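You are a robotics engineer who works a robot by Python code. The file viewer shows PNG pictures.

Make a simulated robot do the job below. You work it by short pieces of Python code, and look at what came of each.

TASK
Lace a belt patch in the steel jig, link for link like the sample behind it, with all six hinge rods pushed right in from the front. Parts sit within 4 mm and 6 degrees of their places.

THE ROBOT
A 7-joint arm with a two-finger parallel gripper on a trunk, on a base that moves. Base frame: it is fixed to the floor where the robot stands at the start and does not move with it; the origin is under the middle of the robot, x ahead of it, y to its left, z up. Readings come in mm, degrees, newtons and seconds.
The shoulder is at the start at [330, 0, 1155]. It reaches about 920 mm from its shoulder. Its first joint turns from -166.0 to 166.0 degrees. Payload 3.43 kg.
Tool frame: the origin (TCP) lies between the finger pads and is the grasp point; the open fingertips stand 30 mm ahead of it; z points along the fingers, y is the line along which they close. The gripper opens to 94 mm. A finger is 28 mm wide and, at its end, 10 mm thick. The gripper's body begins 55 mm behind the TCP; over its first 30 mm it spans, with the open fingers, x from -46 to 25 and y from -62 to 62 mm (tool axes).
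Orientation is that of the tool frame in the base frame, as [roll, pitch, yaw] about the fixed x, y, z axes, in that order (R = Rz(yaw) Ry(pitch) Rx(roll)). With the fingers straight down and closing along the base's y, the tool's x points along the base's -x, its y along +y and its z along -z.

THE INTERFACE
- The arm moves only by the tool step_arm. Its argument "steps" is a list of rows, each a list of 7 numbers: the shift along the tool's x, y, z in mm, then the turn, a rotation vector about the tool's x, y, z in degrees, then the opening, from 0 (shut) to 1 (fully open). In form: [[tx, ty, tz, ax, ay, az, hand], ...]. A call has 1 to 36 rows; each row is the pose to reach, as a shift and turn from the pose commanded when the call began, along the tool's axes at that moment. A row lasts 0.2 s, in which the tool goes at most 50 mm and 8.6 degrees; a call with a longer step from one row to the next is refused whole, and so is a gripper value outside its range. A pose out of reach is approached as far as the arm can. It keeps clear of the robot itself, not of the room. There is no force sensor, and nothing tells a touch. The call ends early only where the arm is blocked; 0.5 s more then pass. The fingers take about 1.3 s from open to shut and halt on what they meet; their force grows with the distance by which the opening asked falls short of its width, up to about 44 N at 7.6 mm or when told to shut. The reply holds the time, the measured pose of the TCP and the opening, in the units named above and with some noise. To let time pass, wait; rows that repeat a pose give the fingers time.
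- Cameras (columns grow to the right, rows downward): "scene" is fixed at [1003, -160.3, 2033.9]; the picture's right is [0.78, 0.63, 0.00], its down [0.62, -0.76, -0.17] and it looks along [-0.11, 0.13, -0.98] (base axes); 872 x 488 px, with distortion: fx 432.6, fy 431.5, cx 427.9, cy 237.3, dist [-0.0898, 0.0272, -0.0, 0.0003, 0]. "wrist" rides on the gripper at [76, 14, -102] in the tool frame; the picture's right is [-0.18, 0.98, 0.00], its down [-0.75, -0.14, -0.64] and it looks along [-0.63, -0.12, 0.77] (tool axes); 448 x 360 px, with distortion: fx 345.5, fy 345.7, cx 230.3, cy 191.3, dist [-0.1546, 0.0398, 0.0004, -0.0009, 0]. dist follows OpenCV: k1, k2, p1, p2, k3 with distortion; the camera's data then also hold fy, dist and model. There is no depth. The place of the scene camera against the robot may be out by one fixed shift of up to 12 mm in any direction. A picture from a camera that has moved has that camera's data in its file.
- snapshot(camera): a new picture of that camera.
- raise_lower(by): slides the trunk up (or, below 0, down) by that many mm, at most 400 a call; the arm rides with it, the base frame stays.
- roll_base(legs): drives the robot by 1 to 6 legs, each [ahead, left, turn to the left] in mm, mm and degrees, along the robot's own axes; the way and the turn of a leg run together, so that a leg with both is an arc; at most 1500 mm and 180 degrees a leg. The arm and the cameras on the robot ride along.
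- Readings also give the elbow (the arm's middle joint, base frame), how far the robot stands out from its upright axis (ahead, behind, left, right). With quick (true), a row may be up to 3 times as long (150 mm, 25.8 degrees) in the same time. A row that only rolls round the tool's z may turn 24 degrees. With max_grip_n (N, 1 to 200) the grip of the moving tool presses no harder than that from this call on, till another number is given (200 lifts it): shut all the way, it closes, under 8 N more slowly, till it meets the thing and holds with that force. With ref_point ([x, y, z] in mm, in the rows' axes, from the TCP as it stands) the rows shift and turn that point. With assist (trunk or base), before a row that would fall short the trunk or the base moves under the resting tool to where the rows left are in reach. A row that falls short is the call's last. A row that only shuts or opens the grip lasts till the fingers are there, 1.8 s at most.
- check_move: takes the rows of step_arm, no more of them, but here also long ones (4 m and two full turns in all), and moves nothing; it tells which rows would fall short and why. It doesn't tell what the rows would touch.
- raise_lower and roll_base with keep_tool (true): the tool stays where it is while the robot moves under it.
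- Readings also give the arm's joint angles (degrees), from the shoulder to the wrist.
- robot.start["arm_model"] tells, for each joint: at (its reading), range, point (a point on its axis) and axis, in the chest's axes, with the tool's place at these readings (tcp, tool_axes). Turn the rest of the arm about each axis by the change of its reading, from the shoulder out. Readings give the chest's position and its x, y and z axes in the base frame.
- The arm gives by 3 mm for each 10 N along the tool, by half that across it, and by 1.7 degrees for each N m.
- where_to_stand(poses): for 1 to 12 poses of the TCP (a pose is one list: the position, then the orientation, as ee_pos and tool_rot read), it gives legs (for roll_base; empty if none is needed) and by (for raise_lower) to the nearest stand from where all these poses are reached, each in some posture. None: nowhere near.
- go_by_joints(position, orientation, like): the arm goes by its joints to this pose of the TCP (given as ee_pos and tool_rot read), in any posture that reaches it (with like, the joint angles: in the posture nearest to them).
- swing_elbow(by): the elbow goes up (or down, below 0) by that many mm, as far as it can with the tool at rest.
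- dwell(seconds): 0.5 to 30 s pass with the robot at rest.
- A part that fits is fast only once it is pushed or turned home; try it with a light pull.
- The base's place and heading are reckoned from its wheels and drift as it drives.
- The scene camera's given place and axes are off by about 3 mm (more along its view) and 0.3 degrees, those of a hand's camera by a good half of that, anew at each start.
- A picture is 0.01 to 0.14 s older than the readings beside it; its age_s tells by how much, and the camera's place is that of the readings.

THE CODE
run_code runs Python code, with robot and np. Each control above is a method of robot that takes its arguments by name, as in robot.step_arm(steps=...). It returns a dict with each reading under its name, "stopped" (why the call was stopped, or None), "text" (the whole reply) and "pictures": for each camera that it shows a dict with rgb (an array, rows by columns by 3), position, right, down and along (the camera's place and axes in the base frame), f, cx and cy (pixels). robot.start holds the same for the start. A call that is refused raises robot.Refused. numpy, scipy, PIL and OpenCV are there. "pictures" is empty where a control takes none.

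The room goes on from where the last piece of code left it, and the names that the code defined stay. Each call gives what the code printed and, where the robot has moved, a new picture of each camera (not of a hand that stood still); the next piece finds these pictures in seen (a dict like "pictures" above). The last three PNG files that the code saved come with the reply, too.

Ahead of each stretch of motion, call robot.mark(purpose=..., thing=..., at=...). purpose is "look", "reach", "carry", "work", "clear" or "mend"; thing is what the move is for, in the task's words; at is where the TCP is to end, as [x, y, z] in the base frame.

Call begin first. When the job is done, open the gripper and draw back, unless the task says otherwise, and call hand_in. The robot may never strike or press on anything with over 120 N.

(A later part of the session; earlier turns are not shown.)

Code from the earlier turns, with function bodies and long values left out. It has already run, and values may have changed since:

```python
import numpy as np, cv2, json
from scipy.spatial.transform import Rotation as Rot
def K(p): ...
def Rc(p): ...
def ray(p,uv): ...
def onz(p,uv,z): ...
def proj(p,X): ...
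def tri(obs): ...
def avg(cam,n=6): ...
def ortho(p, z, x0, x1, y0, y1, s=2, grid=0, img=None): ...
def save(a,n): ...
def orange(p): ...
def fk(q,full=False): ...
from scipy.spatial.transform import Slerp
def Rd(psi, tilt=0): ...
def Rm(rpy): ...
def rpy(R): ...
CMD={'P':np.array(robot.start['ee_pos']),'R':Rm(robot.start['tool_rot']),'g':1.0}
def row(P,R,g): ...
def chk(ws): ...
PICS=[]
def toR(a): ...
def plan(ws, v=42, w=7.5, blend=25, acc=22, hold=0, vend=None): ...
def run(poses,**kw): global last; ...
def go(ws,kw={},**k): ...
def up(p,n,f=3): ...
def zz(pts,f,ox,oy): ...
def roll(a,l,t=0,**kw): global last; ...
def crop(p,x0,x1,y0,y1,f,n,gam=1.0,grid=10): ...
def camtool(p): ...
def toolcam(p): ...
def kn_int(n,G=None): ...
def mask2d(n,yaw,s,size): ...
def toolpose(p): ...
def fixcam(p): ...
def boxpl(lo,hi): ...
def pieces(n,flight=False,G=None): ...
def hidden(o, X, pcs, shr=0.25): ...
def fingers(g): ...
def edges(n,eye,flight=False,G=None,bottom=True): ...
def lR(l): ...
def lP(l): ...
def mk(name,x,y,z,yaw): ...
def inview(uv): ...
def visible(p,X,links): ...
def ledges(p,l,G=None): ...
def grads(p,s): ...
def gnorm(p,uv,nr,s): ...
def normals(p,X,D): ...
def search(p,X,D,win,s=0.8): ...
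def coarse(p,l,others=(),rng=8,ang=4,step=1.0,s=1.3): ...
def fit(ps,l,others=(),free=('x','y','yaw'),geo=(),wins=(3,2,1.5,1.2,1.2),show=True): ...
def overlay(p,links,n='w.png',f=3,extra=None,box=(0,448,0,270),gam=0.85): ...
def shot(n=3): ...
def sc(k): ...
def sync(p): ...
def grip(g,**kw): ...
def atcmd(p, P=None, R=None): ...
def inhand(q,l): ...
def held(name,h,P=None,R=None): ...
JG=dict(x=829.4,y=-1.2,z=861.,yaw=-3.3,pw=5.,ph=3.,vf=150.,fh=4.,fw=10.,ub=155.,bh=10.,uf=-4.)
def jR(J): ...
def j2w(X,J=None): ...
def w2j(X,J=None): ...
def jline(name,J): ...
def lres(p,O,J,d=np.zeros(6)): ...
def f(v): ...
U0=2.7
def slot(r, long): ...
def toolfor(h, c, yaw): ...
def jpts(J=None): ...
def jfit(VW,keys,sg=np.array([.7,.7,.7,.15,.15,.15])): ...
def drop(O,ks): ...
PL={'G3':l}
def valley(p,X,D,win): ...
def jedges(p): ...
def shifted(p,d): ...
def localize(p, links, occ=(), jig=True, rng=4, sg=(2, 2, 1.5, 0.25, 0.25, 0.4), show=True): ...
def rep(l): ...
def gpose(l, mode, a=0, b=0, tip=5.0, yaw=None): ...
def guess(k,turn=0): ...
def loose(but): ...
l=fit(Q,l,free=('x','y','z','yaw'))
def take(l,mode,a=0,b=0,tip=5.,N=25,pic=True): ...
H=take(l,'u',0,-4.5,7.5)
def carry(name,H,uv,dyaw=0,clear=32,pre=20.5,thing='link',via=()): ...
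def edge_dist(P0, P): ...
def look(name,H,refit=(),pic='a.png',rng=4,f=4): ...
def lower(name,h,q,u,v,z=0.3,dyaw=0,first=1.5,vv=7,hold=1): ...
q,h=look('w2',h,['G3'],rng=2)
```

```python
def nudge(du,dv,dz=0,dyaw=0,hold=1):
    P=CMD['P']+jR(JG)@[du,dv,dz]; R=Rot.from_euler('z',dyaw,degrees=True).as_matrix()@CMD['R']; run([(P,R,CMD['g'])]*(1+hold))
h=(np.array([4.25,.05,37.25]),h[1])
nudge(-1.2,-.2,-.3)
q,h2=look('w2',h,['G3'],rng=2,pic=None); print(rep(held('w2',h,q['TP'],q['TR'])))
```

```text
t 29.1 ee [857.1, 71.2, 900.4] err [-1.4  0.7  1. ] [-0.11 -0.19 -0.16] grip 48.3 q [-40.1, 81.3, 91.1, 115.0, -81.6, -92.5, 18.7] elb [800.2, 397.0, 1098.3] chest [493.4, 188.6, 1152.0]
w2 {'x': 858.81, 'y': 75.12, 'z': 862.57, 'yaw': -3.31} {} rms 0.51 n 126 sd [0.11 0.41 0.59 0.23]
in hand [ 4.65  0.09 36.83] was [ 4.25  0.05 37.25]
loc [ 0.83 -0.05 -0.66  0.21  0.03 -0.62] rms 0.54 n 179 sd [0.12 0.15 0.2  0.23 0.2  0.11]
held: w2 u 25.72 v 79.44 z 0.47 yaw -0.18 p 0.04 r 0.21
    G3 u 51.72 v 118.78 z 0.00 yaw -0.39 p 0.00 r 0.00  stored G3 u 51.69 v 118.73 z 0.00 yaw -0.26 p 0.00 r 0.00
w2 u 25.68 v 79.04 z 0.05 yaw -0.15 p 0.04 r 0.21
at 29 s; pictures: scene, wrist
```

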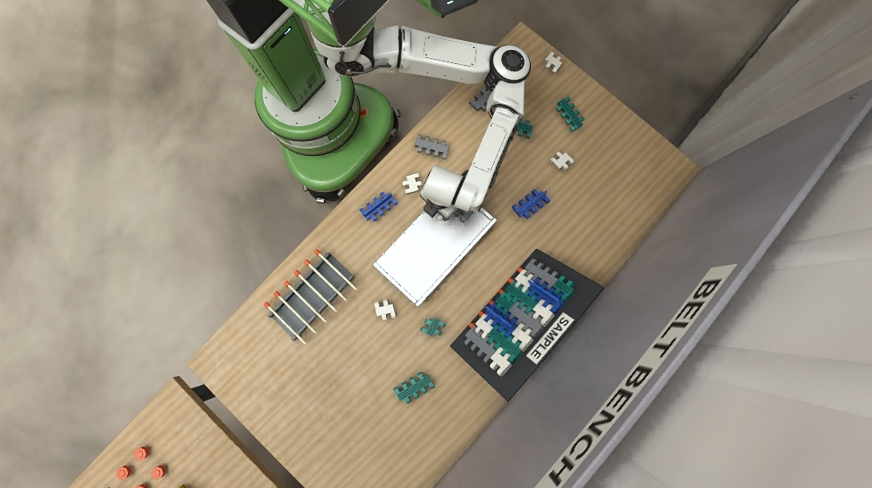

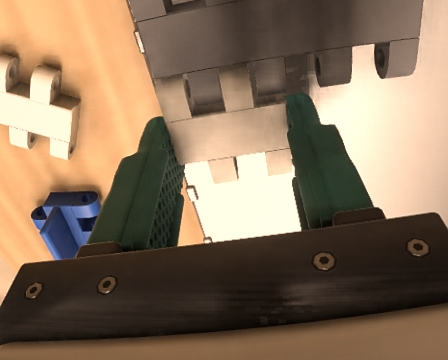

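```python
def dwell(s=0.5):
    global last
    last=robot.dwell(seconds=s); print('t',last['time'],'ee',last['ee_pos'],'err',(np.array(last['ee_pos'])-CMD['P']).round(1),last['joint angles'])
dwell(0.6)
q,h2=look('w2',h,['G3'],rng=2,pic=None); print(rep(held('w2',h,q['TP'],q['TR'])))
print([p['age_s'] for p in PICS])
```

```text
t 29.7 ee [857.1, 71.2, 900.4] err [-1.4  0.7  1. ] [-40.1, 81.3, 91.1, 115.0, -81.6, -92.6, 18.7]
w2 {'x': 858.77, 'y': 74.95, 'z': 862.4, 'yaw': -3.21} {} rms 0.54 n 126 sd [0.12 0.47 0.65 0.24]
in hand [ 4.48  0.07 37.  ] was [ 4.25  0.05 37.25]
loc [ 0.69  0.24 -0.59  0.12 -0.04 -0.67] rms 0.59 n 181 sd [0.13 0.16 0.22 0.23 0.22 0.12]
held: w2 u 25.60 v 79.49 z 0.37 yaw -0.14 p -0.03 r 0.12
    G3 u 51.72 v 118.80 z 0.00 yaw -0.37 p 0.00 r 0.00  stored G3 u 51.69 v 118.73 z 0.00 yaw -0.26 p 0.00 r 0.00
w2 u 25.58 v 79.26 z 0.11 yaw -0.20 p -0.03 r 0.12
[0.034, 0.022, 0.047, 0.031, 0.031, 0.033, 0.033, 0.034, 0.035, 0.036, 0.037, 0.038, 0.038, 0.038]
at 30 s; pictures: scene, wrist
```

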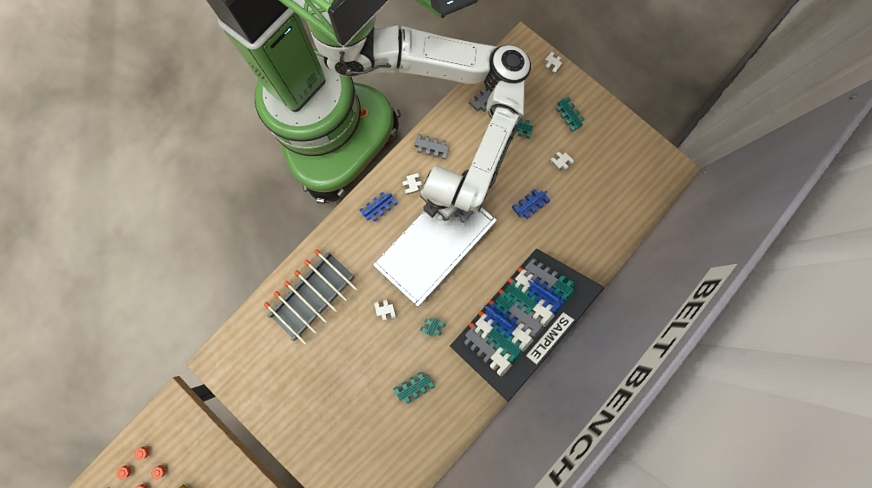

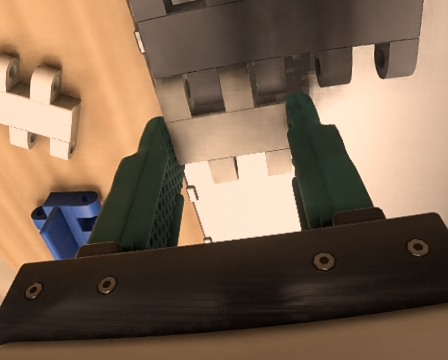

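```python
nudge(1.0,-.1,0,hold=3)
q,h2=look('w2',h,['G3'],rng=2,pic=None); m=held('w2',h,q['TP'],q['TR']); print(rep(m))
if abs(w2j(lP(m))[0]-26.7)<.6:
    robot.mark(purpose='clear',thing='short white link',at=(CMD['P']+[0,0,30]).round().tolist())
    P,R=CMD['P'].copy(),CMD['R'].copy()
    run([(P,R,55/94)]+plan([(P+[0,0,30],R,55/94)],v=20,acc=10,hold=2))
    PL['w2']=dict(m,z=JG['z'],pitch=0,roll=0)
    W=shot(); q=localize(atcmd(W),[PL['G3']]); l=fit(q,PL['w2'],[PL['G3']]); print(rep(l)); overlay(q,[PL['G3'],l],'a.png',4,extra=jpts())
```

```text
t 30.6 ee [859.2, 70.4, 899.2] err [-0.2  0.1 -0.2] [-0.11 -0.19 -0.16] grip 48.3 q [-40.1, 81.2, 91.1, 114.7, -81.5, -92.5, 18.9] elb [795.7, 396.1, 1095.8] chest [493.4, 188.6, 1151.9]
w2 {'x': 859.82, 'y': 75.08, 'z': 862.77, 'yaw': -3.26} {} rms 0.55 n 125 sd [0.12 0.5  0.68 0.26]
in hand [ 4.77  0.1  36.63] was [ 4.25  0.05 37.25]
loc [ 1.65 -0.56 -1.76  0.09 -0.25 -0.1 ] rms 0.60 n 186 sd [0.15 0.16 0.23 0.24 0.26 0.14]
held: w2 u 27.73 v 78.94 z -0.44 yaw 0.39 p -0.24 r 0.11
    G3 u 51.71 v 118.77 z 0.00 yaw -0.32 p 0.00 r 0.00  stored G3 u 51.69 v 118.73 z 0.00 yaw -0.26 p 0.00 r 0.00
w2 u 27.68 v 78.42 z -1.07 yaw 0.37 p -0.24 r 0.11
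at 31 s; pictures: scene, wrist
```

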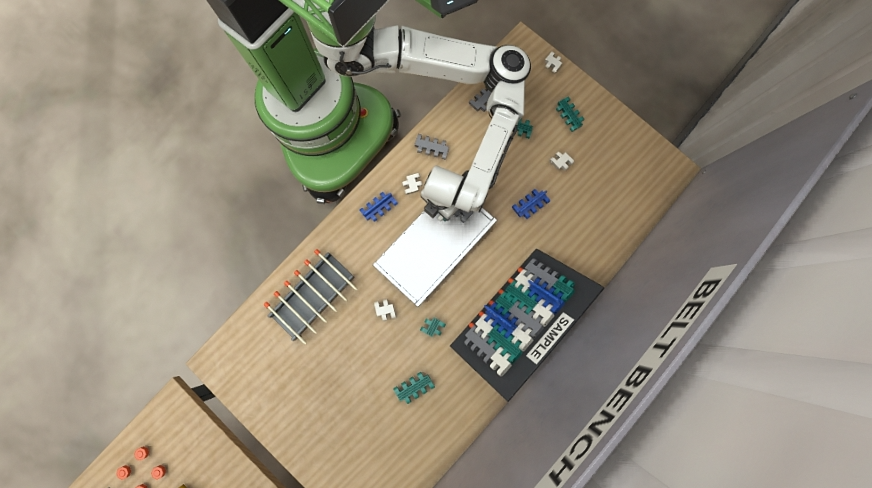

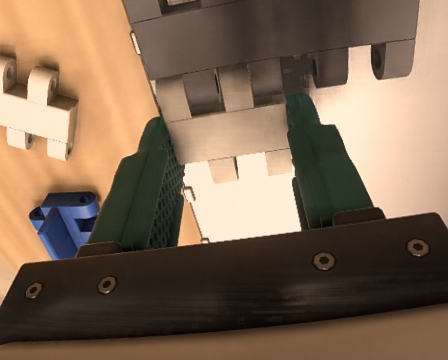

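```python
ps=PICS[-5:]
w1=None
for i,p in enumerate(ps):
    Q=atcmd(p); 
    if w1 is None:
        w1=coarse(Q,guess('w1'),rng=8); w1=fit(Q,w1); b1=coarse(Q,guess('B1'),rng=8); b1=fit(Q,b1)
    a=fit(Q,w1,show=False); b=fit(Q,b1,show=False); m=held('w2',h,Q['TP'],Q['TR']); g=fit(Q,coarse(Q,PL['G3'],[m],rng=3,ang=0,step=.5),[m],show=False)
    print(i,'cmd',p['cmd'][0],'w1 %.2f %.2f %.2f'%(a['x'],a['y'],a['yaw']),'B1 %.2f %.2f'%(b['x'],b['y']),'G3 %.2f %.2f %.2f'%(g['x'],g['y'],g['yaw']))
def shift(a,b,box):
    x0,x1,y0,y1=box; A=a['rgb'].astype(np.float32).mean(2);B=b['rgb'].astype(np.float32).mean(2)
    M=np.array([[1,0,x0],[0,1,y0]],np.float32)
    r=cv2.matchTemplate(B,A[y0:y1,x0:x1],cv2.TM_CCOEFF_NORMED); loc=cv2.minMaxLoc(r)[3]; M[:,2]=loc
    _,M=cv2.findTransformECC(A[y0:y1,x0:x1].copy(),B,M,cv2.MOTION_TRANSLATION,(3,100,1e-6),None,1); return (M[:,2]-[x0,y0]).round(2)
for i in (2,3,4):
    print(i,[shift(ps[1],ps[i],b) for b in ((20,80,70,160),(35,90,190,235),(186,202,183,205),(365,425,40,85),(150,220,10,50),(205,275,140,190))])
save(np.vstack([np.hstack([crop(ps[i],125,325,0,130,4,None,1,0) for i in j]) for j in ((1,2),(3,4))]),'a.png')
```

```text
w1 {'x': 745.09, 'y': 90.47, 'yaw': -34.18} {} rms 0.46 n 182 sd [0.11 0.11 0.22]
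B1 {'x': 712.61, 'y': -24.16, 'yaw': 77.61} {} rms 0.54 n 70 sd [0.41 0.23 0.65]
0 cmd [860.39  70.37 919.16] w1 745.09 90.47 -34.18 B1 712.61 -24.16 G3 887.27 112.67 -3.62
1 cmd [859.67  70.61 899.7 ] w1 744.40 89.98 -34.23 B1 711.70 -24.54 G3 886.36 112.50 -3.72
2 cmd [858.46  70.49 899.4 ] w1 744.94 90.27 -34.15 B1 712.47 -24.35 G3 887.01 112.68 -3.37
3 cmd [858.46  70.49 899.4 ] w1 745.01 90.21 -34.20 B1 712.51 -24.32 G3 887.13 112.60 -3.49
4 cmd [859.45  70.32 899.4 ] w1 744.13 90.07 -34.22 B1 711.52 -24.62 G3 886.69 112.51 -3.70
2 [array([ 2.02, -1.16]), array([ 1.62, -0.5 ]), array([ 3.19, -0.94]), array([ 5.03, -1.73]), array([ 4.59, -2.9 ]), array([ 0.02, -0.02])]
3 [array([ 2.18, -1.14]), array([ 1.7 , -0.52]), array([ 3.25, -0.77]), array([ 5.19, -1.43]), array([ 4.86, -2.63]), array([ 0.02, -0.  ])]
4 [array([-0.57, -0.35]), array([-0.42,  0.11]), array([0.3 , 0.04]), array([ 1.61, -0.65]), array([ 0.13, -1.42]), array([0.03, 0.03])]
at 31 s; pictures: a.png
```

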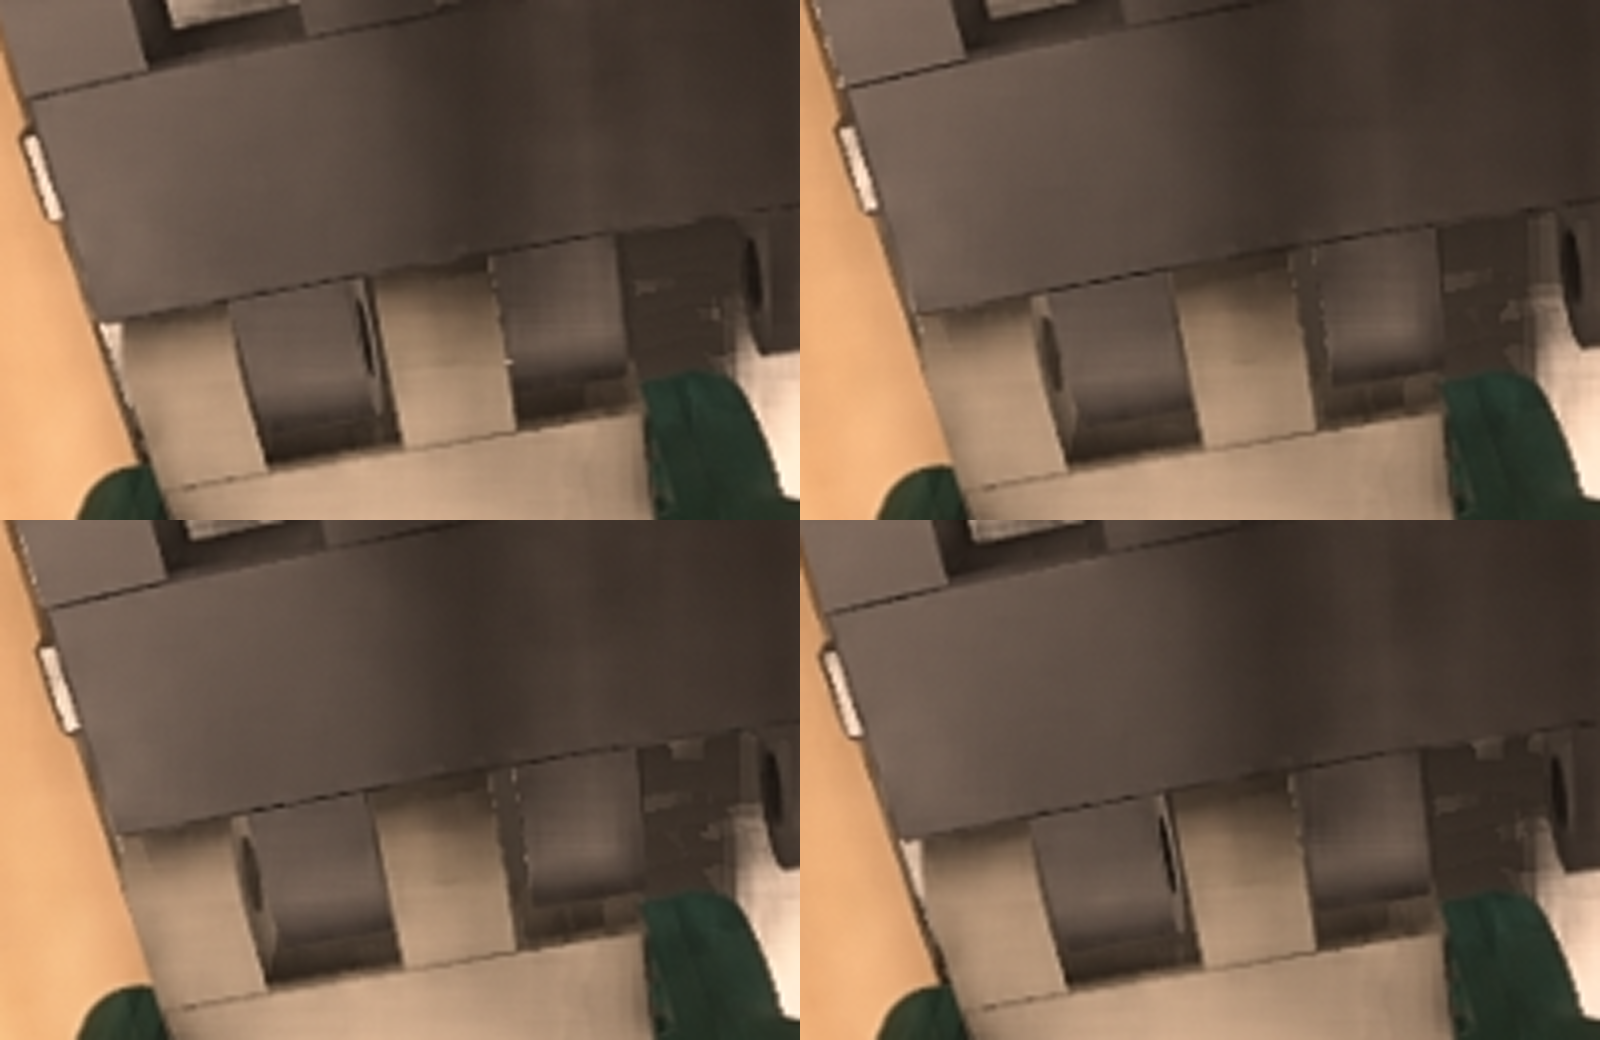

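```python
nudge(-.4,.2,.4,hold=1)
robot.mark(purpose='clear',thing='short white link',at=(CMD['P']+[0,0,30]).round().tolist())
P,R=CMD['P'].copy(),CMD['R'].copy()
run([(P,R,54/94)]+plan([(P+[0,0,30],R,54/94)],v=20,acc=8,hold=2))
PL['w2']=mk('w2',*j2w([27,79,0]),JG['yaw'])
W=shot(); q=localize(atcmd(W),list(PL.values()))
for k in PL: print(rep(fit(q,PL[k],[v for kk,v in PL.items() if kk!=k],show=False)))
q=localize(q,[],occ=[(k,inhand(q,v)) for k,v in PL.items()],rng=0)
for k in PL: print(rep(fit(q,PL[k],[v for kk,v in PL.items() if kk!=k],show=False)))
overlay(q,list(PL.values()),'a.png',4,extra=jpts())
```

```text
t 31.1 ee [856.8, 72.2, 900.6] err [-2.3  1.7  0.8] [-0.11 -0.19 -0.16] grip 48.3 q [-40.1, 81.3, 91.1, 115.0, -81.6, -92.6, 18.8] elb [796.7, 399.4, 1094.9] chest [493.4, 188.6, 1151.9]
t 32.9 ee [857.8, 70.6, 930.1] err [-1.3  0.1  0.3] [-0.11 -0.19 -0.16] grip 54.0 q [-39.8, 83.3, 87.7, 115.3, -84.8, -94.7, 18.3] elb [795.9, 394.8, 1110.5] chest [493.4, 188.6, 1151.9]
loc [ 1.42 -0.86 -2.22 -0.2  -0.14 -0.07] rms 0.65 n 368 sd [0.25 0.26 0.27 0.26 0.23 0.1 ]
G3 u 51.99 v 118.77 z 0.00 yaw -0.26 p 0.00 r 0.00
w2 u 26.84 v 79.35 z 0.00 yaw 0.40 p 0.00 r 0.00
loc [ 0.3   0.99  0.5  -0.06  0.09  0.  ] rms 0.37 n 52 sd [0.31 0.24 0.4  0.19 0.19 0.12]
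G3 u 52.13 v 119.60 z 0.00 yaw -0.23 p 0.00 r 0.00
w2 u 26.95 v 79.99 z 0.00 yaw 0.42 p 0.00 r 0.00
at 33 s; pictures: scene, wrist, a.png
```

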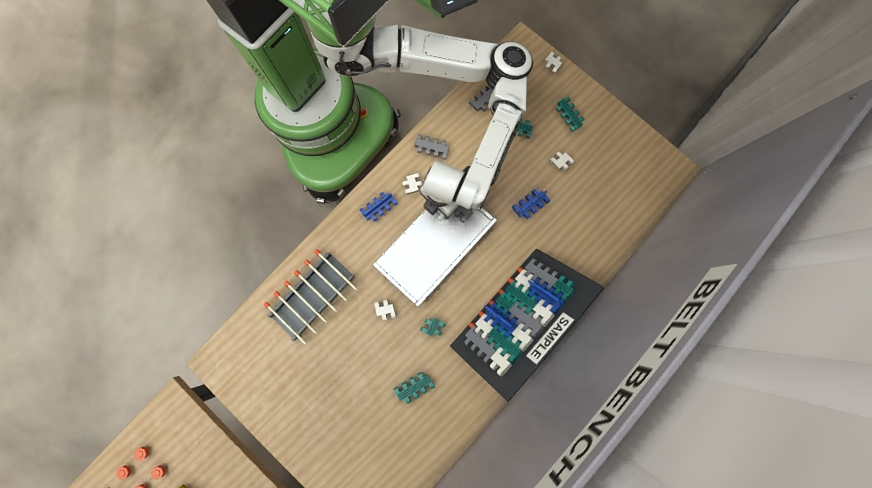

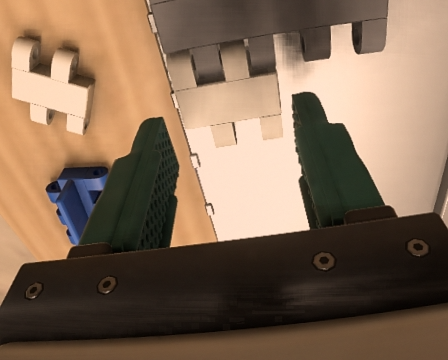

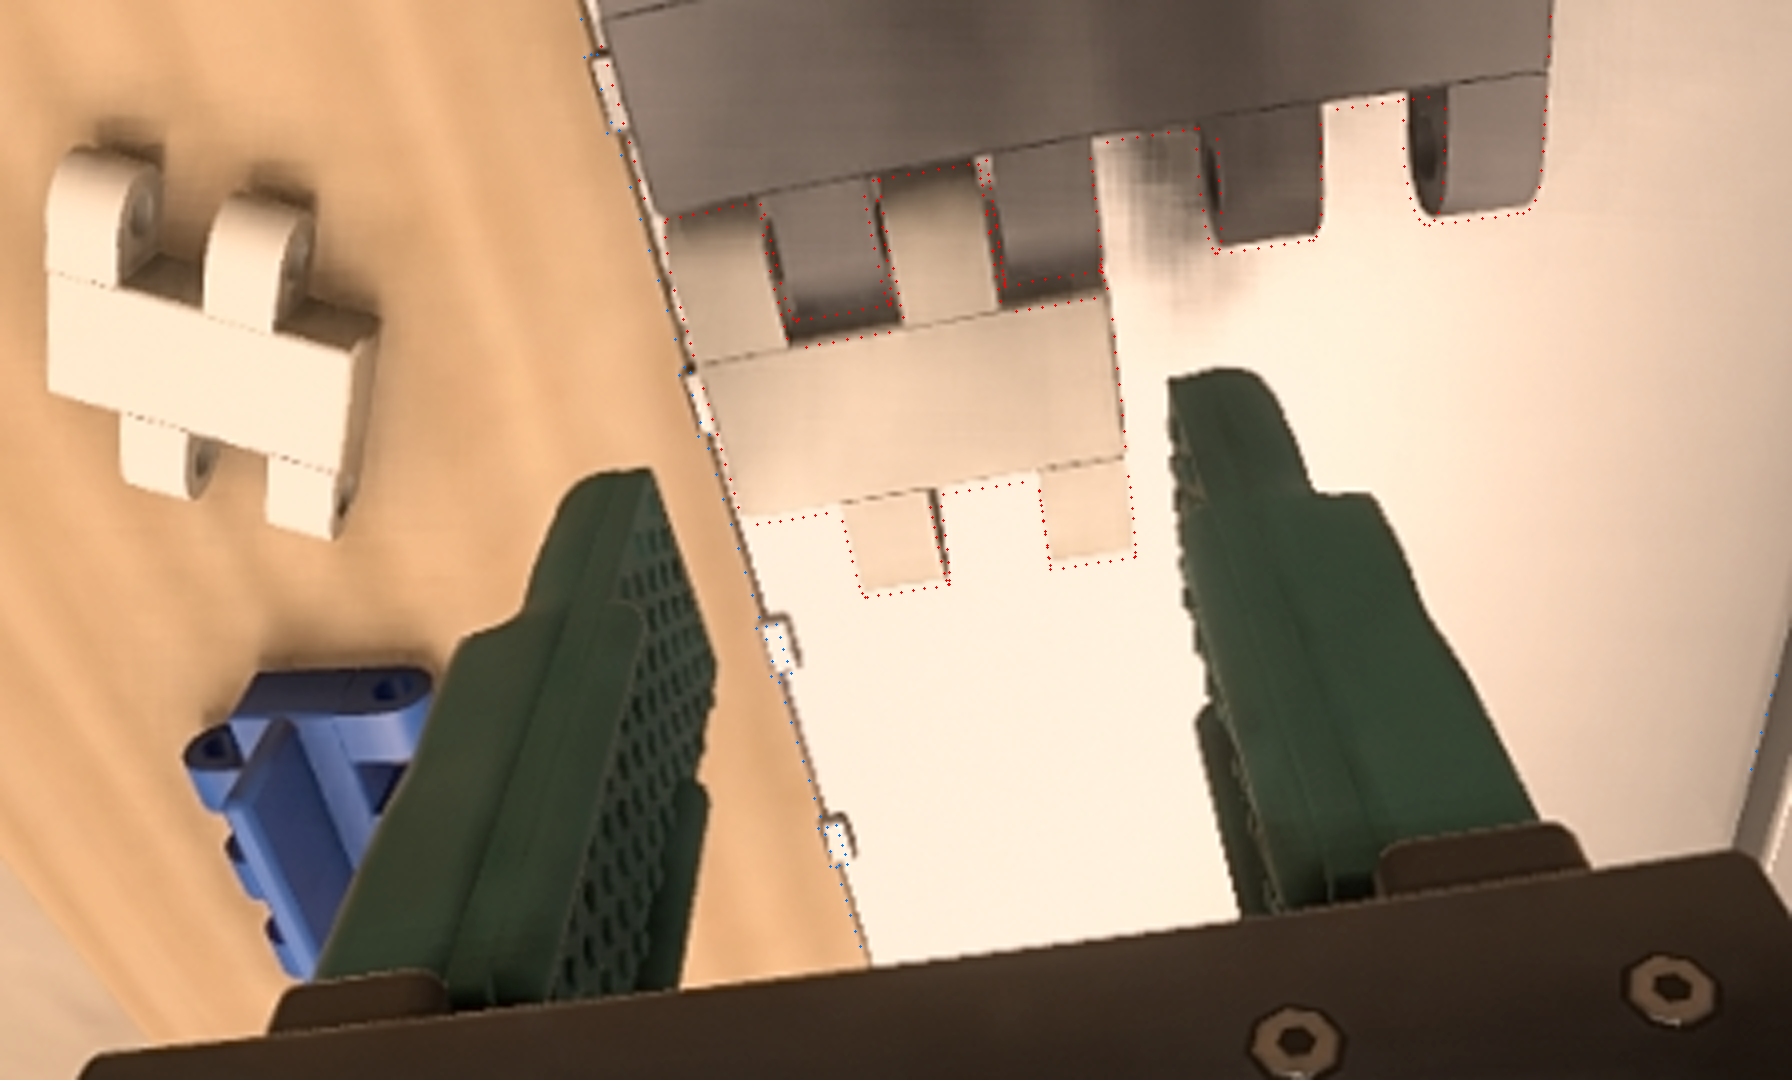

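```python
PL['G3']=mk('G3',*j2w([52.05,119.1,0]),JG['yaw']-.25); PL['w2']=mk('w2',*j2w([26.9,79.6,0]),JG['yaw']+.4)
OFF=np.array([12.2,-9.0]); ZT=817.1
def reach(k,mode,a=0,b=0,tip=5.,turn=0,thing='link',op=None,up_=30,via=(),pic='a.png'):
    lg=guess(k,turn); P,yaw=gpose(lg,mode,a,b,tip)
    g=(op or {'u':72,'v':78,'f':30}[mode])/94
    robot.mark(purpose='reach',thing=thing,at=P.round().tolist())
    P0=CMD['P'].copy(); Pp=P+[0,0,up_]; d=Pp-P0; dist=np.linalg.norm(d[:2]); ws=list(via)
    if not via:
        s=min(edge_dist(Pp,P0),dist-25)/dist
        Rm_=Slerp([0,1],Rot.from_matrix([CMD['R'],Rd(yaw)]))
        ws=[(np.r_[P0[:2]+d[:2]*s,max(P0[2],928)],Rm_([s]).as_matrix()[0],g)] if s>0.05 else []
    go(ws+[(Pp,yaw,g)],hold=2,vend=12,blend=40)
    W=shot(); Q=atcmd(W); l=coarse(Q,lg,rng=7); l=fit(Q,l,free=('x','y','z','yaw'))
    print('guess',lg['x'],lg['y'],lg['yaw'])
    if pic: overlay(Q,[l],pic,4)
    return l
l=reach('N1','v',18.75,thing='long green link')
```

```text
t 36.4 ee [992.3, 553.4, 882.5] err [ 0.2 -1.4  0.4] [-0.05 -0.41 -0.2 ] grip 78.2 q [-68.1, 80.4, 82.9, 56.8, -78.2, -90.2, 32.5] elb [663.1, 511.2, 1093.7] chest [493.5, 187.8, 1149.1]
N1 {'x': 974.13, 'y': 562.82, 'z': 816.39, 'yaw': -20.13} {} rms 0.37 n 290 sd [0.08 0.08 0.23 0.08]
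guess 974.4646566164155 561.2562814070352 -20.3
at 36 s; pictures: scene, wrist, a.png
```

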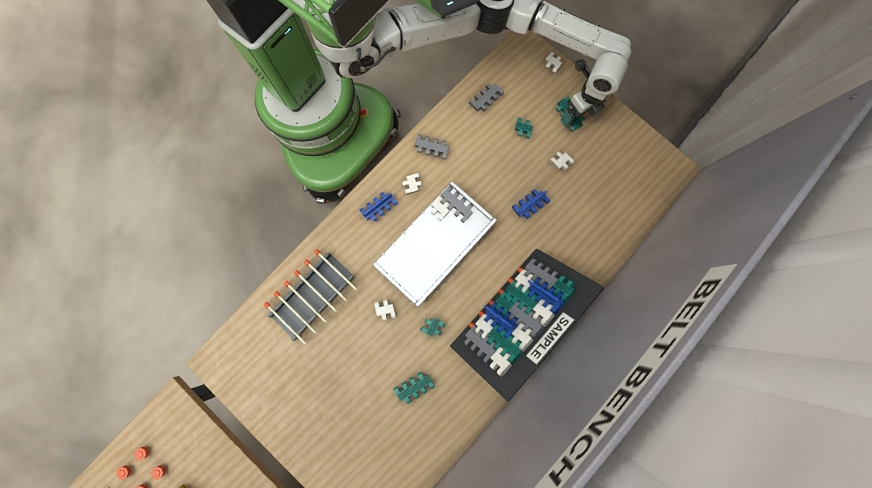

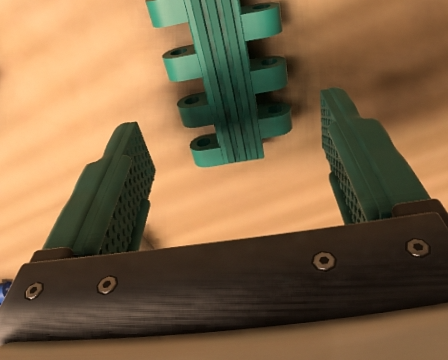

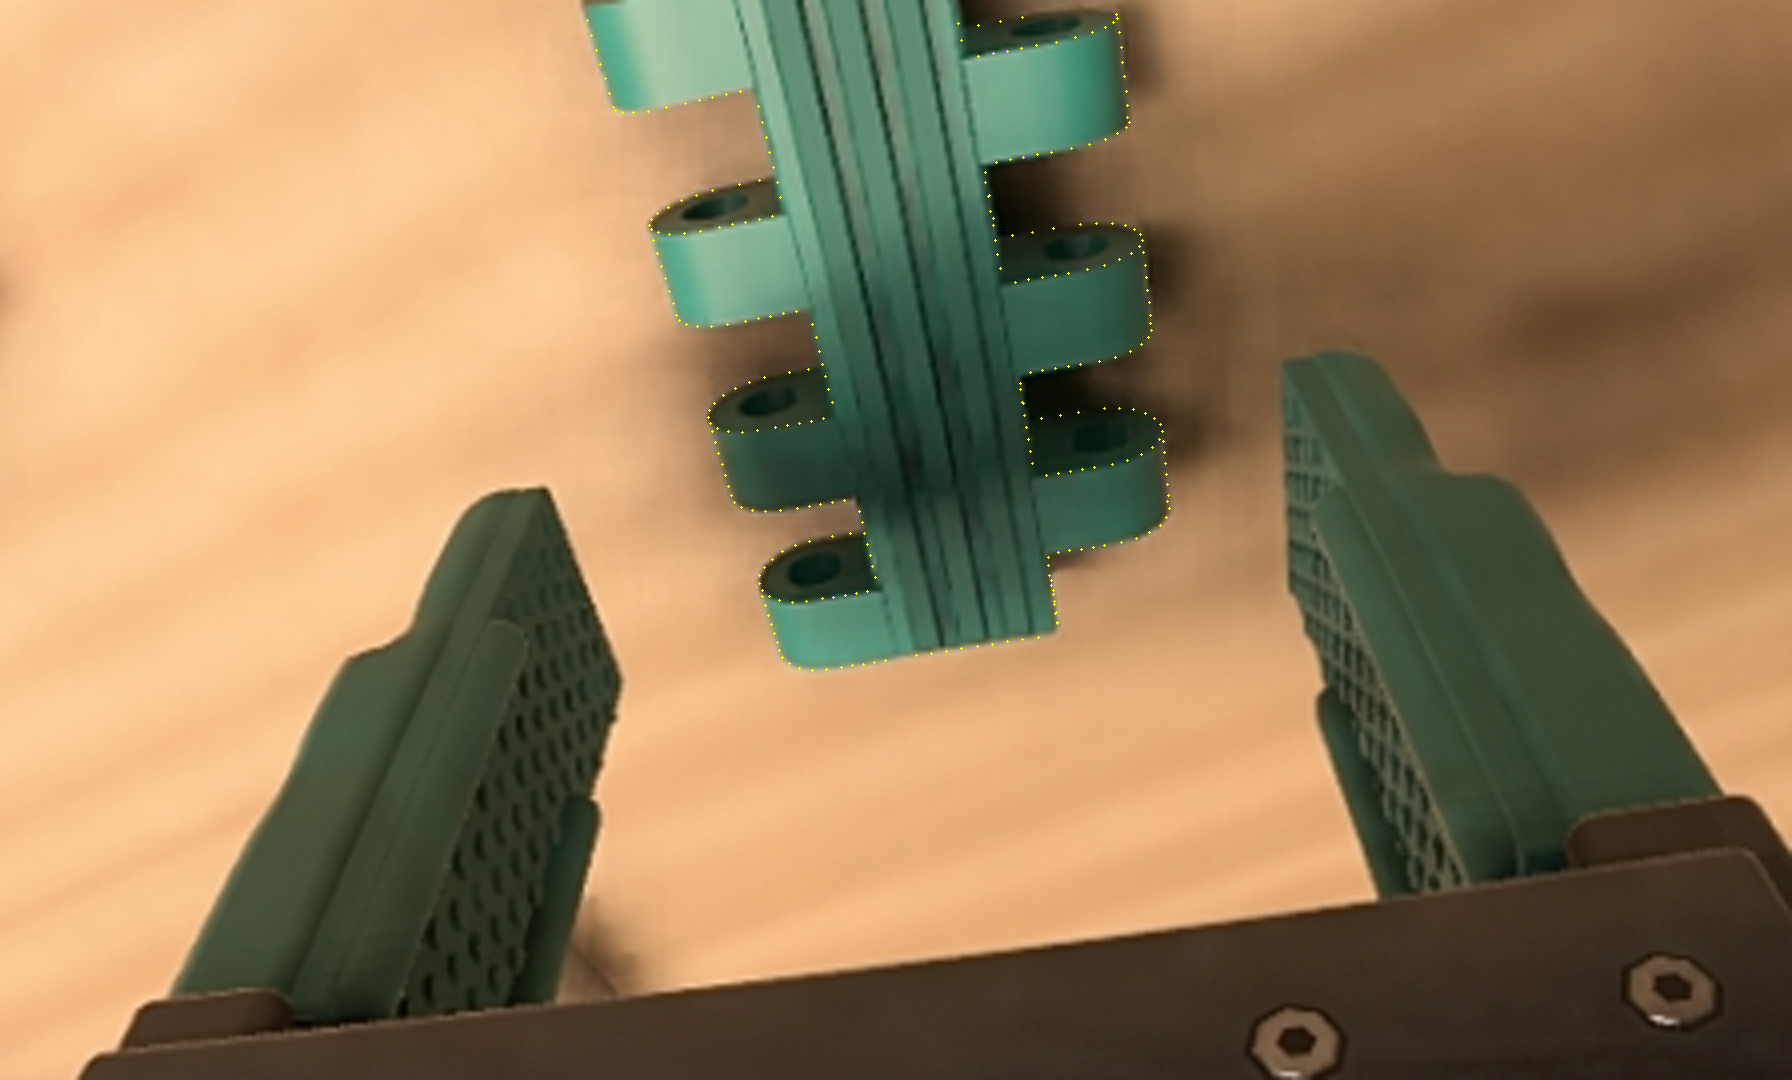

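```python
H=take(l,'v',18.75,0,4.0,N=30,pic=False)
assert 53<last['grip_width']<57
def look(name,H,refit=(),pic='a.png',rng=4,f=4,six=False,keep=True):
    W=shot(); Q=atcmd(W); o=list(PL.values())
    m=fit(Q,held(name,H),free=('x','y','z','yaw','pitch','roll') if six else ('x','y','z','yaw'),wins=(2,1.5,1.2,1.2)); h=inhand(Q,m); print('in hand',h[0],'was',H[0])
    if keep and np.linalg.norm(h[0]-H[0])<1.2 and not six: h=((h[0]+H[0])/2,Rot.from_matrix([h[1],H[1]]).mean().as_matrix())
    q=localize(Q,o,occ=[(name,h)],rng=rng); m=held(name,h,q['TP'],q['TR']); print('held:',rep(m))
    for k in refit:
        oo=[v for kk,v in PL.items() if kk!=k]+[m]
        try: a=fit(q,PL[k],oo,wins=(2,1.5,1.2),show=False); print('   ',rep(a),'n',a['N'],' stored',rep(PL[k]))
        except Exception as e: print(k,'not seen')
    if pic: overlay(q,o+[m],pic,f,extra=jpts())
    return q,h
carry('N1',H,(52.0,39.7),thing='long green link',pre=19.5)
q,h=look('N1',H,['G3','w2'],six=True)
```

```text
t 40.0 ee [992.9, 555.1, 851.4] err [ 1.2 -1.3  1. ] [ 0.12 -0.26 -0.37] grip 54.8 q [-67.7, 77.6, 83.4, 55.4, -76.2, -88.0, 33.4] elb [664.4, 511.1, 1075.7] chest [493.5, 187.7, 1149.1]
N1 {'x': 973.59, 'y': 563.14, 'z': 816.93, 'yaw': -20.51} {} rms 0.44 n 285 sd [0.07 0.08 0.18 0.09]
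N1 {'x': 973.47, 'y': 563.2, 'z': 817.1, 'yaw': -20.56, 'pitch': 0.36, 'roll': -0.14} {} rms 0.40 n 283 sd [0.08 0.08 0.17 0.1  0.16 0.32]
in hand [19.37  0.11 33.46]
t 43.9 ee [902.4, 32.0, 914.9] err [-0.2 -0.6  0.5] [ 0.09 -0.21 -0.23] grip 54.8 q [-32.1, 79.1, 85.1, 104.4, -80.4, -97.4, -67.5] elb [820.8, 351.8, 1084.6] chest [493.2, 188.2, 1151.3]
N1 {'x': 883.39, 'y': 33.68, 'z': 880.79, 'yaw': -3.71, 'pitch': 0.08, 'roll': -0.04} {} rms 0.43 n 281 sd [0.1  0.08 0.2  0.11 0.19 0.34]
in hand [19.26 -0.04 33.63] was [19.37  0.11 33.46]
loc [ 0.87 -1.26  0.05  0.04  0.51 -0.14] rms 0.48 n 190 sd [0.17 0.17 0.4  0.17 0.2  0.11]
held: N1 u 52.76 v 38.41 z 19.55 yaw -0.10 p 0.60 r -0.03
    G3 u 52.10 v 119.11 z 0.00 yaw 0.02 p 0.00 r 0.00 n 108  stored G3 u 52.05 v 119.10 z 0.00 yaw -0.25 p 0.00 r 0.00
    w2 u 26.83 v 79.47 z 0.00 yaw 0.33 p 0.00 r 0.00 n 66  stored w2 u 26.90 v 79.60 z 0.00 yaw 0.40 p 0.00 r 0.00
at 44 s; pictures: scene, wrist, a.png
```

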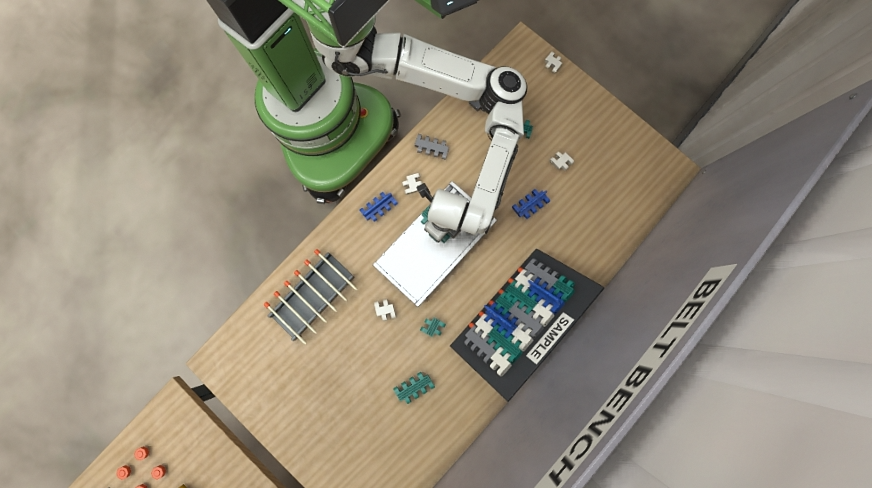

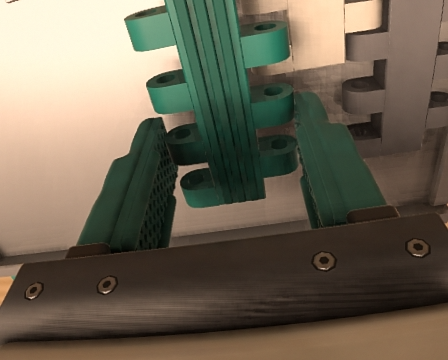

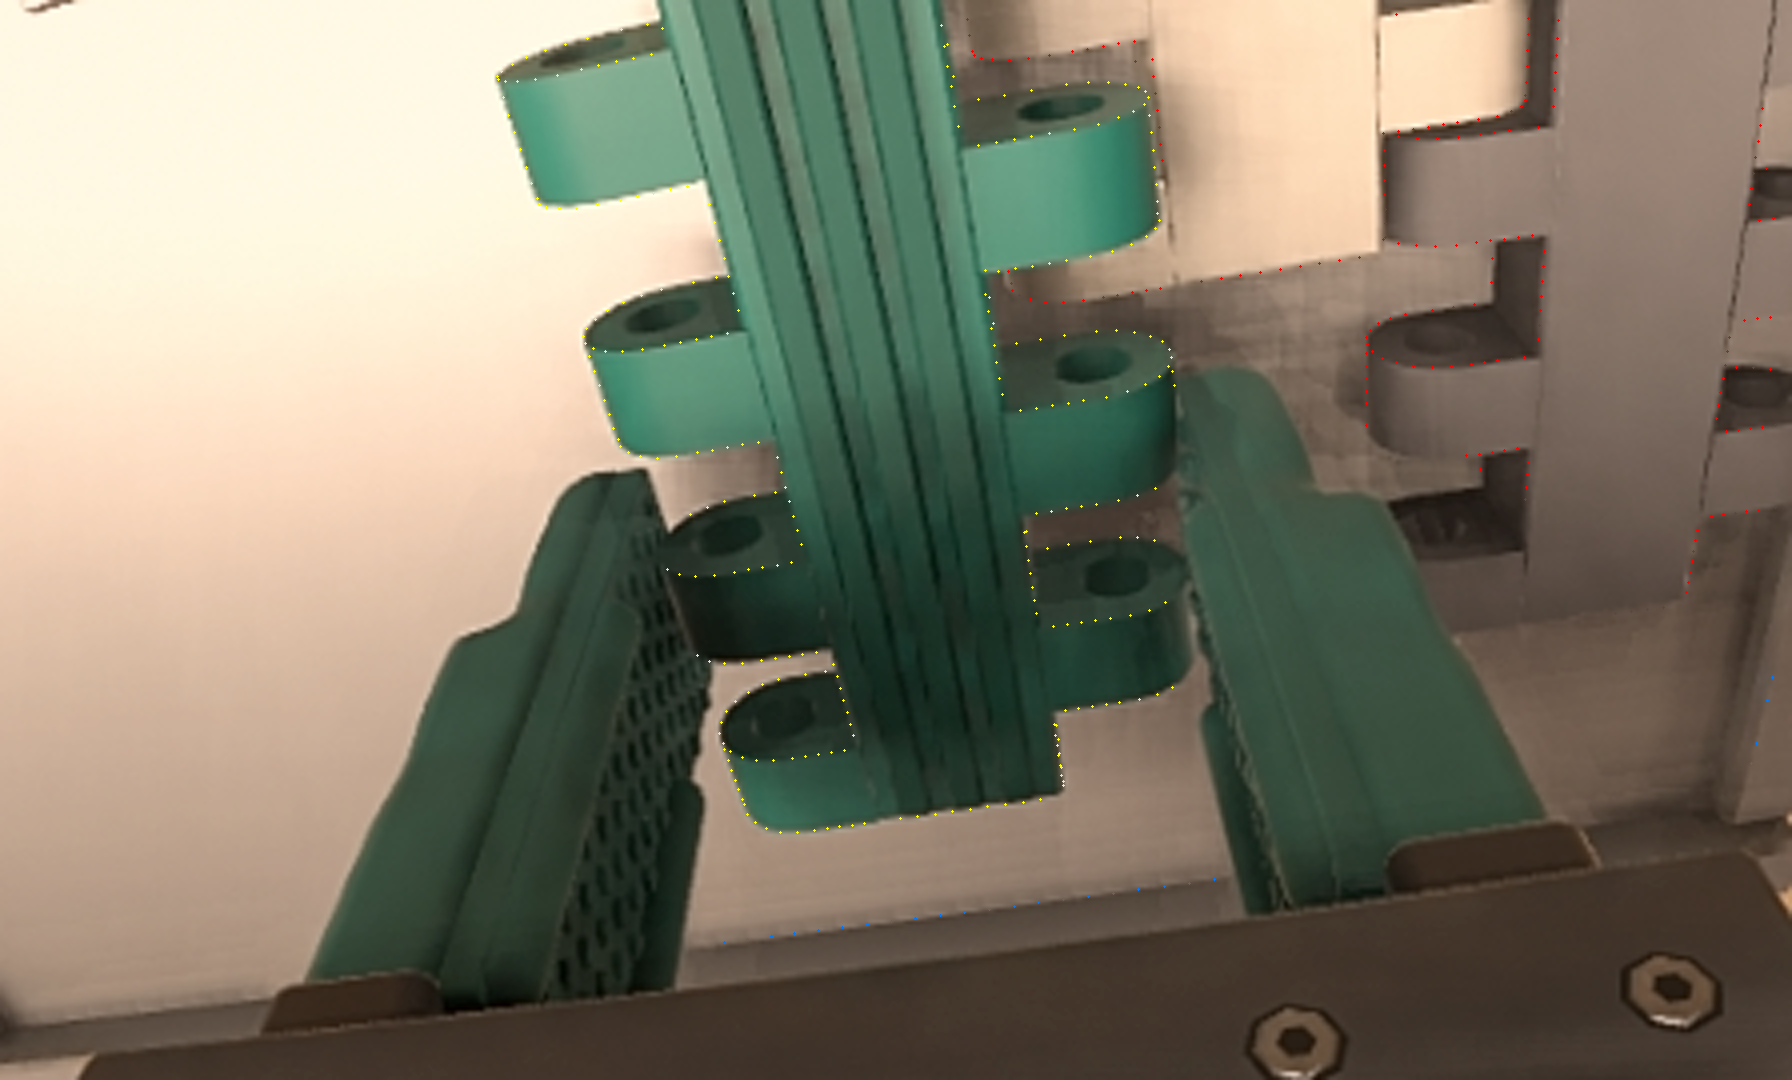

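```python
def lower(name,h,q,u,v,z=0.3,dyaw=0,hold=2,top=17.2):
    m=held(name,h,q['TP'],q['TR']); dy=(JG['yaw']+dyaw-m['yaw']+90)%180-90; z0=w2j(lP(m))[2]
    Z=Rot.from_euler('z',dy,degrees=True).as_matrix(); Rn=Z@q['TR']; Pn=j2w([u,v,z])-Rn@h[0]
    d=Pn-q['TP']; P0=CMD['P'].copy(); R0=CMD['R'].copy(); P=P0+d; R=Z@R0; g=CMD['g']; print('shift',d.round(2),'yaw',round(dy,2))
    ps=[]; f=max(0,z0-top)
    for s in (.4,.8,1.): ps.append((np.r_[P0[:2]+d[:2]*s,P0[2]-f*s],Rot.from_euler('z',dy*s,degrees=True).as_matrix()@R0,g))
    tot=z0-f-z; n=max(2,int(np.ceil(tot/2.8)))
    t=np.arange(1,n+1)/n; ss=.6*t+.4*(1-np.cos(np.pi*t))/2
    ps+=[(np.r_[P[:2],P0[2]-f-tot*s],R,g) for s in ss]
    run(ps+[ps[-1]]*hold)
lower('N1',h,q,51.8,39.5)
q,h=look('N1',h,['G3','w2'],rng=2)
```

```text
shift [ -0.88   1.19 -19.25] yaw 0.1
t 46.4 ee [900.0, 32.7, 897.4] err [-1.7 -1.1  2.2] [ 0.12  0.29 -0.34] grip 54.8 q [-32.5, 77.9, 87.1, 104.1, -79.2, -95.9, -67.0] elb [819.2, 352.2, 1073.2] chest [491.9, 188.0, 1152.1]
N1 {'x': 882.74, 'y': 34.73, 'z': 861.28, 'yaw': -3.65} {} rms 0.52 n 262 sd [0.12 0.1  0.26 0.11]
in hand [19.02 -0.13 33.89] was [19.26 -0.04 33.63]
loc [ 0.53 -0.87  1.06 -0.22  0.18 -0.15] rms 0.45 n 166 sd [0.18 0.15 0.42 0.33 0.29 0.13]
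held: N1 u 51.75 v 39.68 z 1.07 yaw -0.03 p 0.25 r -0.27
    G3 u 51.88 v 119.09 z 0.00 yaw 0.39 p 0.00 r 0.00 n 69  stored G3 u 52.05 v 119.10 z 0.00 yaw -0.25 p 0.00 r 0.00
    w2 u 26.91 v 79.62 z 0.00 yaw 0.21 p 0.00 r 0.00 n 96  stored w2 u 26.90 v 79.60 z 0.00 yaw 0.40 p 0.00 r 0.00
at 46 s; pictures: scene, wrist, a.png
```

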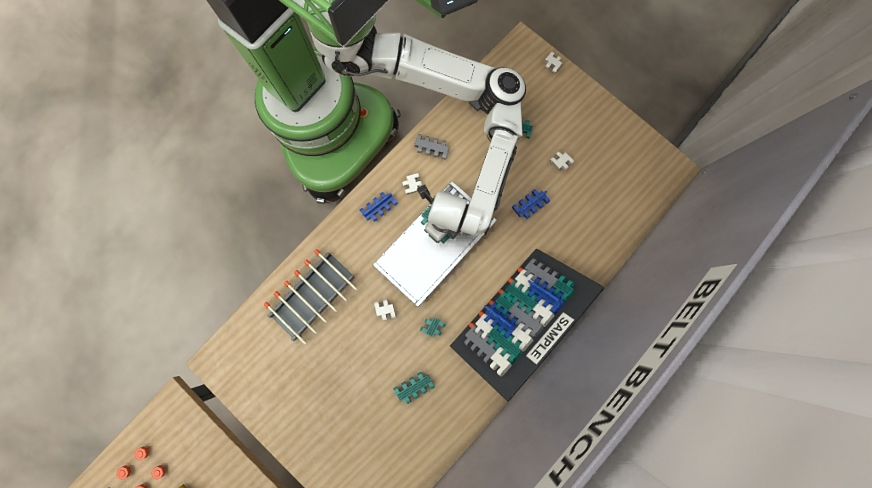

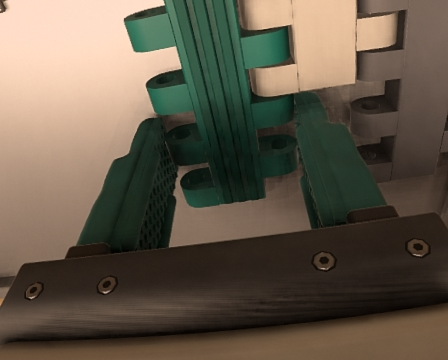

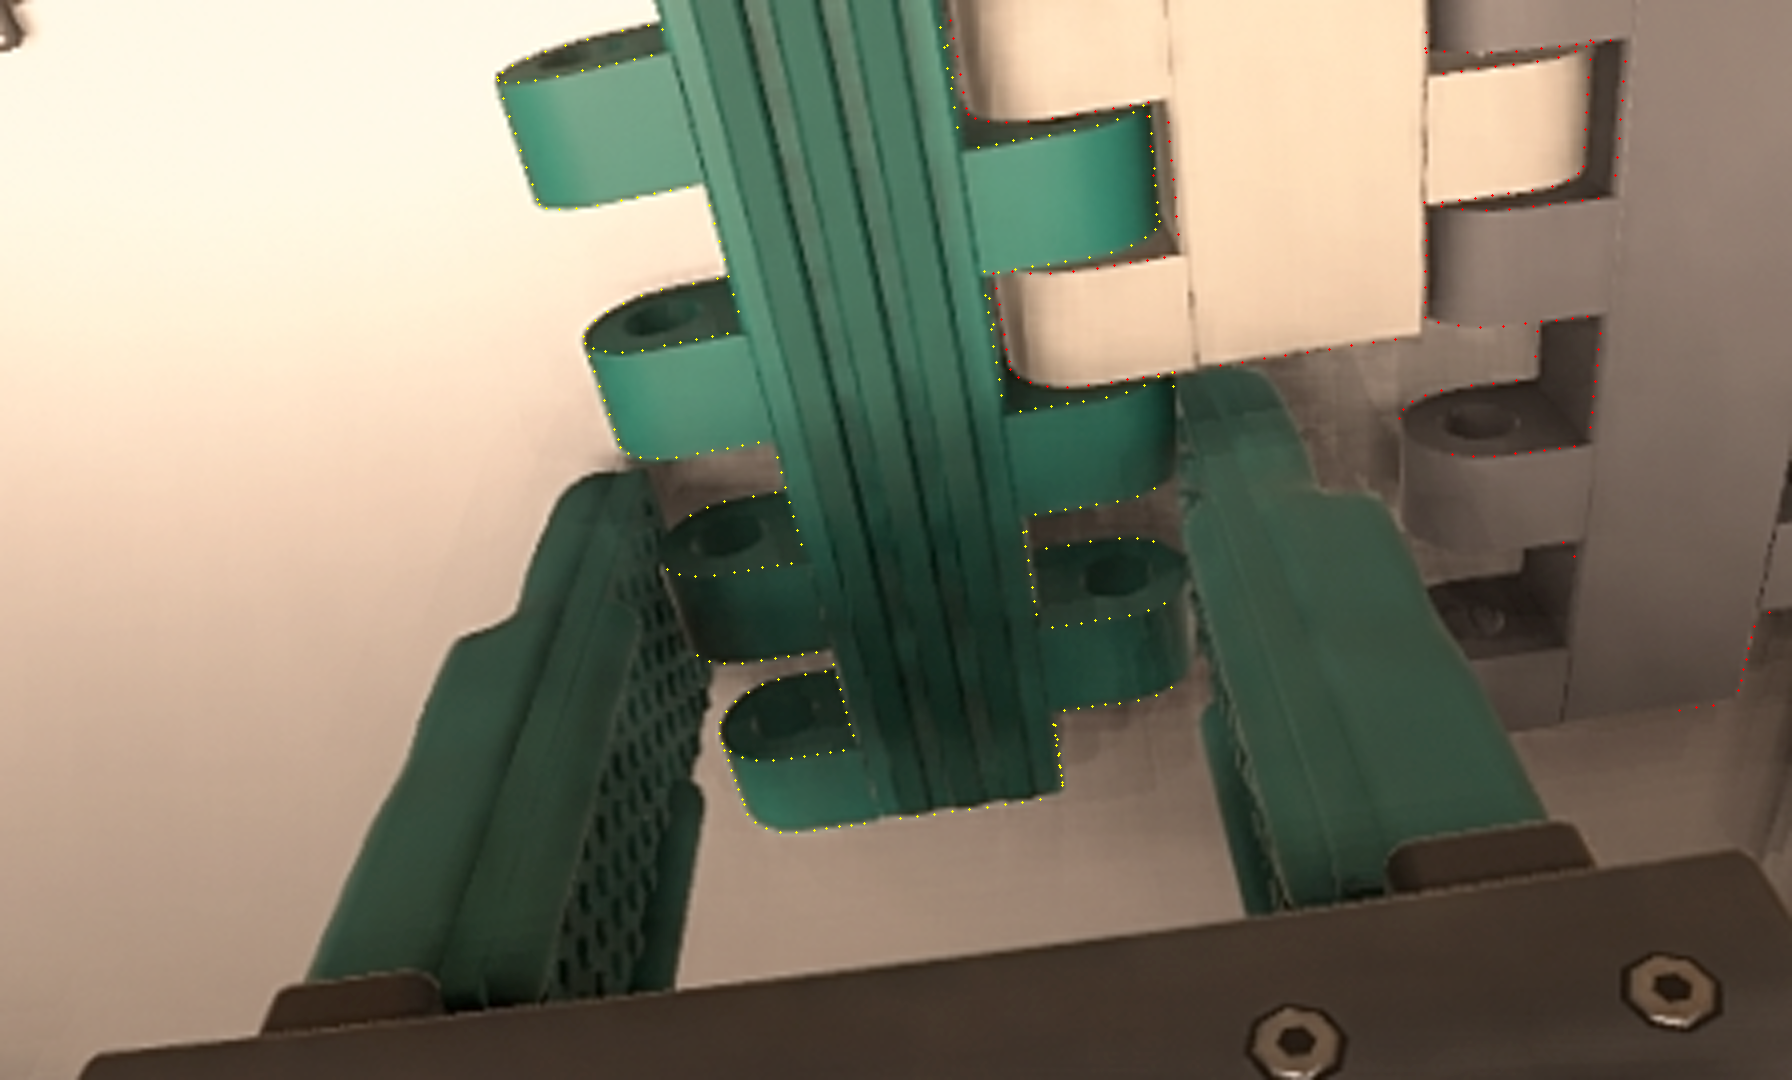

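```python
def release(name,h,q,op,thing='link',rise=30,pic='a.png',upd=(),dz=0):
    m=held(name,h,q['TP'],q['TR']); m['yaw']=JG['yaw']+(m['yaw']-JG['yaw']+90)%180-90; PL[name]=dict(m,z=JG['z'],pitch=0.,roll=0.)
    P,R=CMD['P'].copy(),CMD['R'].copy()
    robot.mark(purpose='clear',thing=thing,at=(P+[0,0,rise]).round().tolist())
    run([(P,R,op/94)]+plan([(P+[0,0,rise],R,op/94)],v=20,acc=8,hold=1))
    return survey(name,pic,upd)
def survey(name=None,pic='a.png',upd=(),rng=4):
    W=shot(); Q=atcmd(W)
    q=localize(Q,[v for k,v in PL.items() if k!=name],occ=[(name,inhand(Q,PL[name]))] if name else (),rng=rng)
    for k in PL:
        oo=[v for kk,v in PL.items() if kk!=k]
        X,D=ledges(q,PL[k])
        if visible(q,X,oo+[PL[k]]).sum()<45: continue
        a=fit(q,PL[k],oo,wins=(2.5,2,1.5,1.2),show=False); print('   ',rep(a),'n',a['N'],'rms %.2f'%a['rms'],' stored',rep(PL[k]))
        if k==name:
            print('      6dof',rep(fit(q,a,oo,free=('x','y','z','yaw','pitch','roll'),wins=(2,1.5,1.2),show=False)))
        if k==name or k in upd: PL[k]=a
    if pic: overlay(q,list(PL.values()),pic,4,extra=jpts())
    return q
q=release('N1',h,q,65,'long green link')
l=reach('n1','u',0,-4.5,7.5,thing='short green link',pic='b.png')
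```

```text
t 48.2 ee [901.0, 34.0, 926.3] err [-0.7  0.2  1.1] [ 0.08 -0.41 -0.54] grip 65.0 q [-32.3, 79.8, 84.3, 104.9, -81.2, -97.9, -67.7] elb [820.8, 352.5, 1091.2] chest [491.9, 188.0, 1152.1]
loc [ 1.11 -0.92 -0.54  0.09 -0.03 -0.31] rms 0.39 n 223 sd [0.13 0.13 0.29 0.12 0.12 0.07]
    G3 u 52.10 v 119.16 z 0.00 yaw 0.04 p 0.00 r 0.00 n 123 rms 0.37  stored G3 u 52.05 v 119.10 z 0.00 yaw -0.25 p 0.00 r 0.00
    w2 u 26.96 v 79.61 z 0.00 yaw -0.03 p 0.00 r 0.00 n 81 rms 0.33  stored w2 u 26.90 v 79.60 z 0.00 yaw 0.40 p 0.00 r 0.00
    N1 u 51.93 v 39.42 z 0.00 yaw -0.06 p 0.00 r 0.00 n 278 rms 0.65  stored N1 u 51.75 v 39.68 z 0.00 yaw -0.03 p 0.00 r 0.00
      6dof N1 u 51.43 v 39.64 z 0.65 yaw -0.08 p 1.54 r 0.47
t 51.3 ee [895.0, 429.3, 884.3] err [ 0.  -0.2 -0.3] [-0.02 -0.22 -0.5 ] grip 71.9 q [-81.3, 81.8, 91.5, 96.9, -81.7, -89.2, 53.0] elb [587.6, 545.4, 1098.6] chest [491.9, 188.1, 1151.9]
n1 {'x': 891.61, 'y': 435.19, 'z': 816.93, 'yaw': 22.36} {} rms 0.51 n 199 sd [0.08 0.24 0.57 0.2 ]
guess 893.3172529313234 433.6666666666667 21.7
at 51 s; pictures: scene, wrist, a.png, b.png
```

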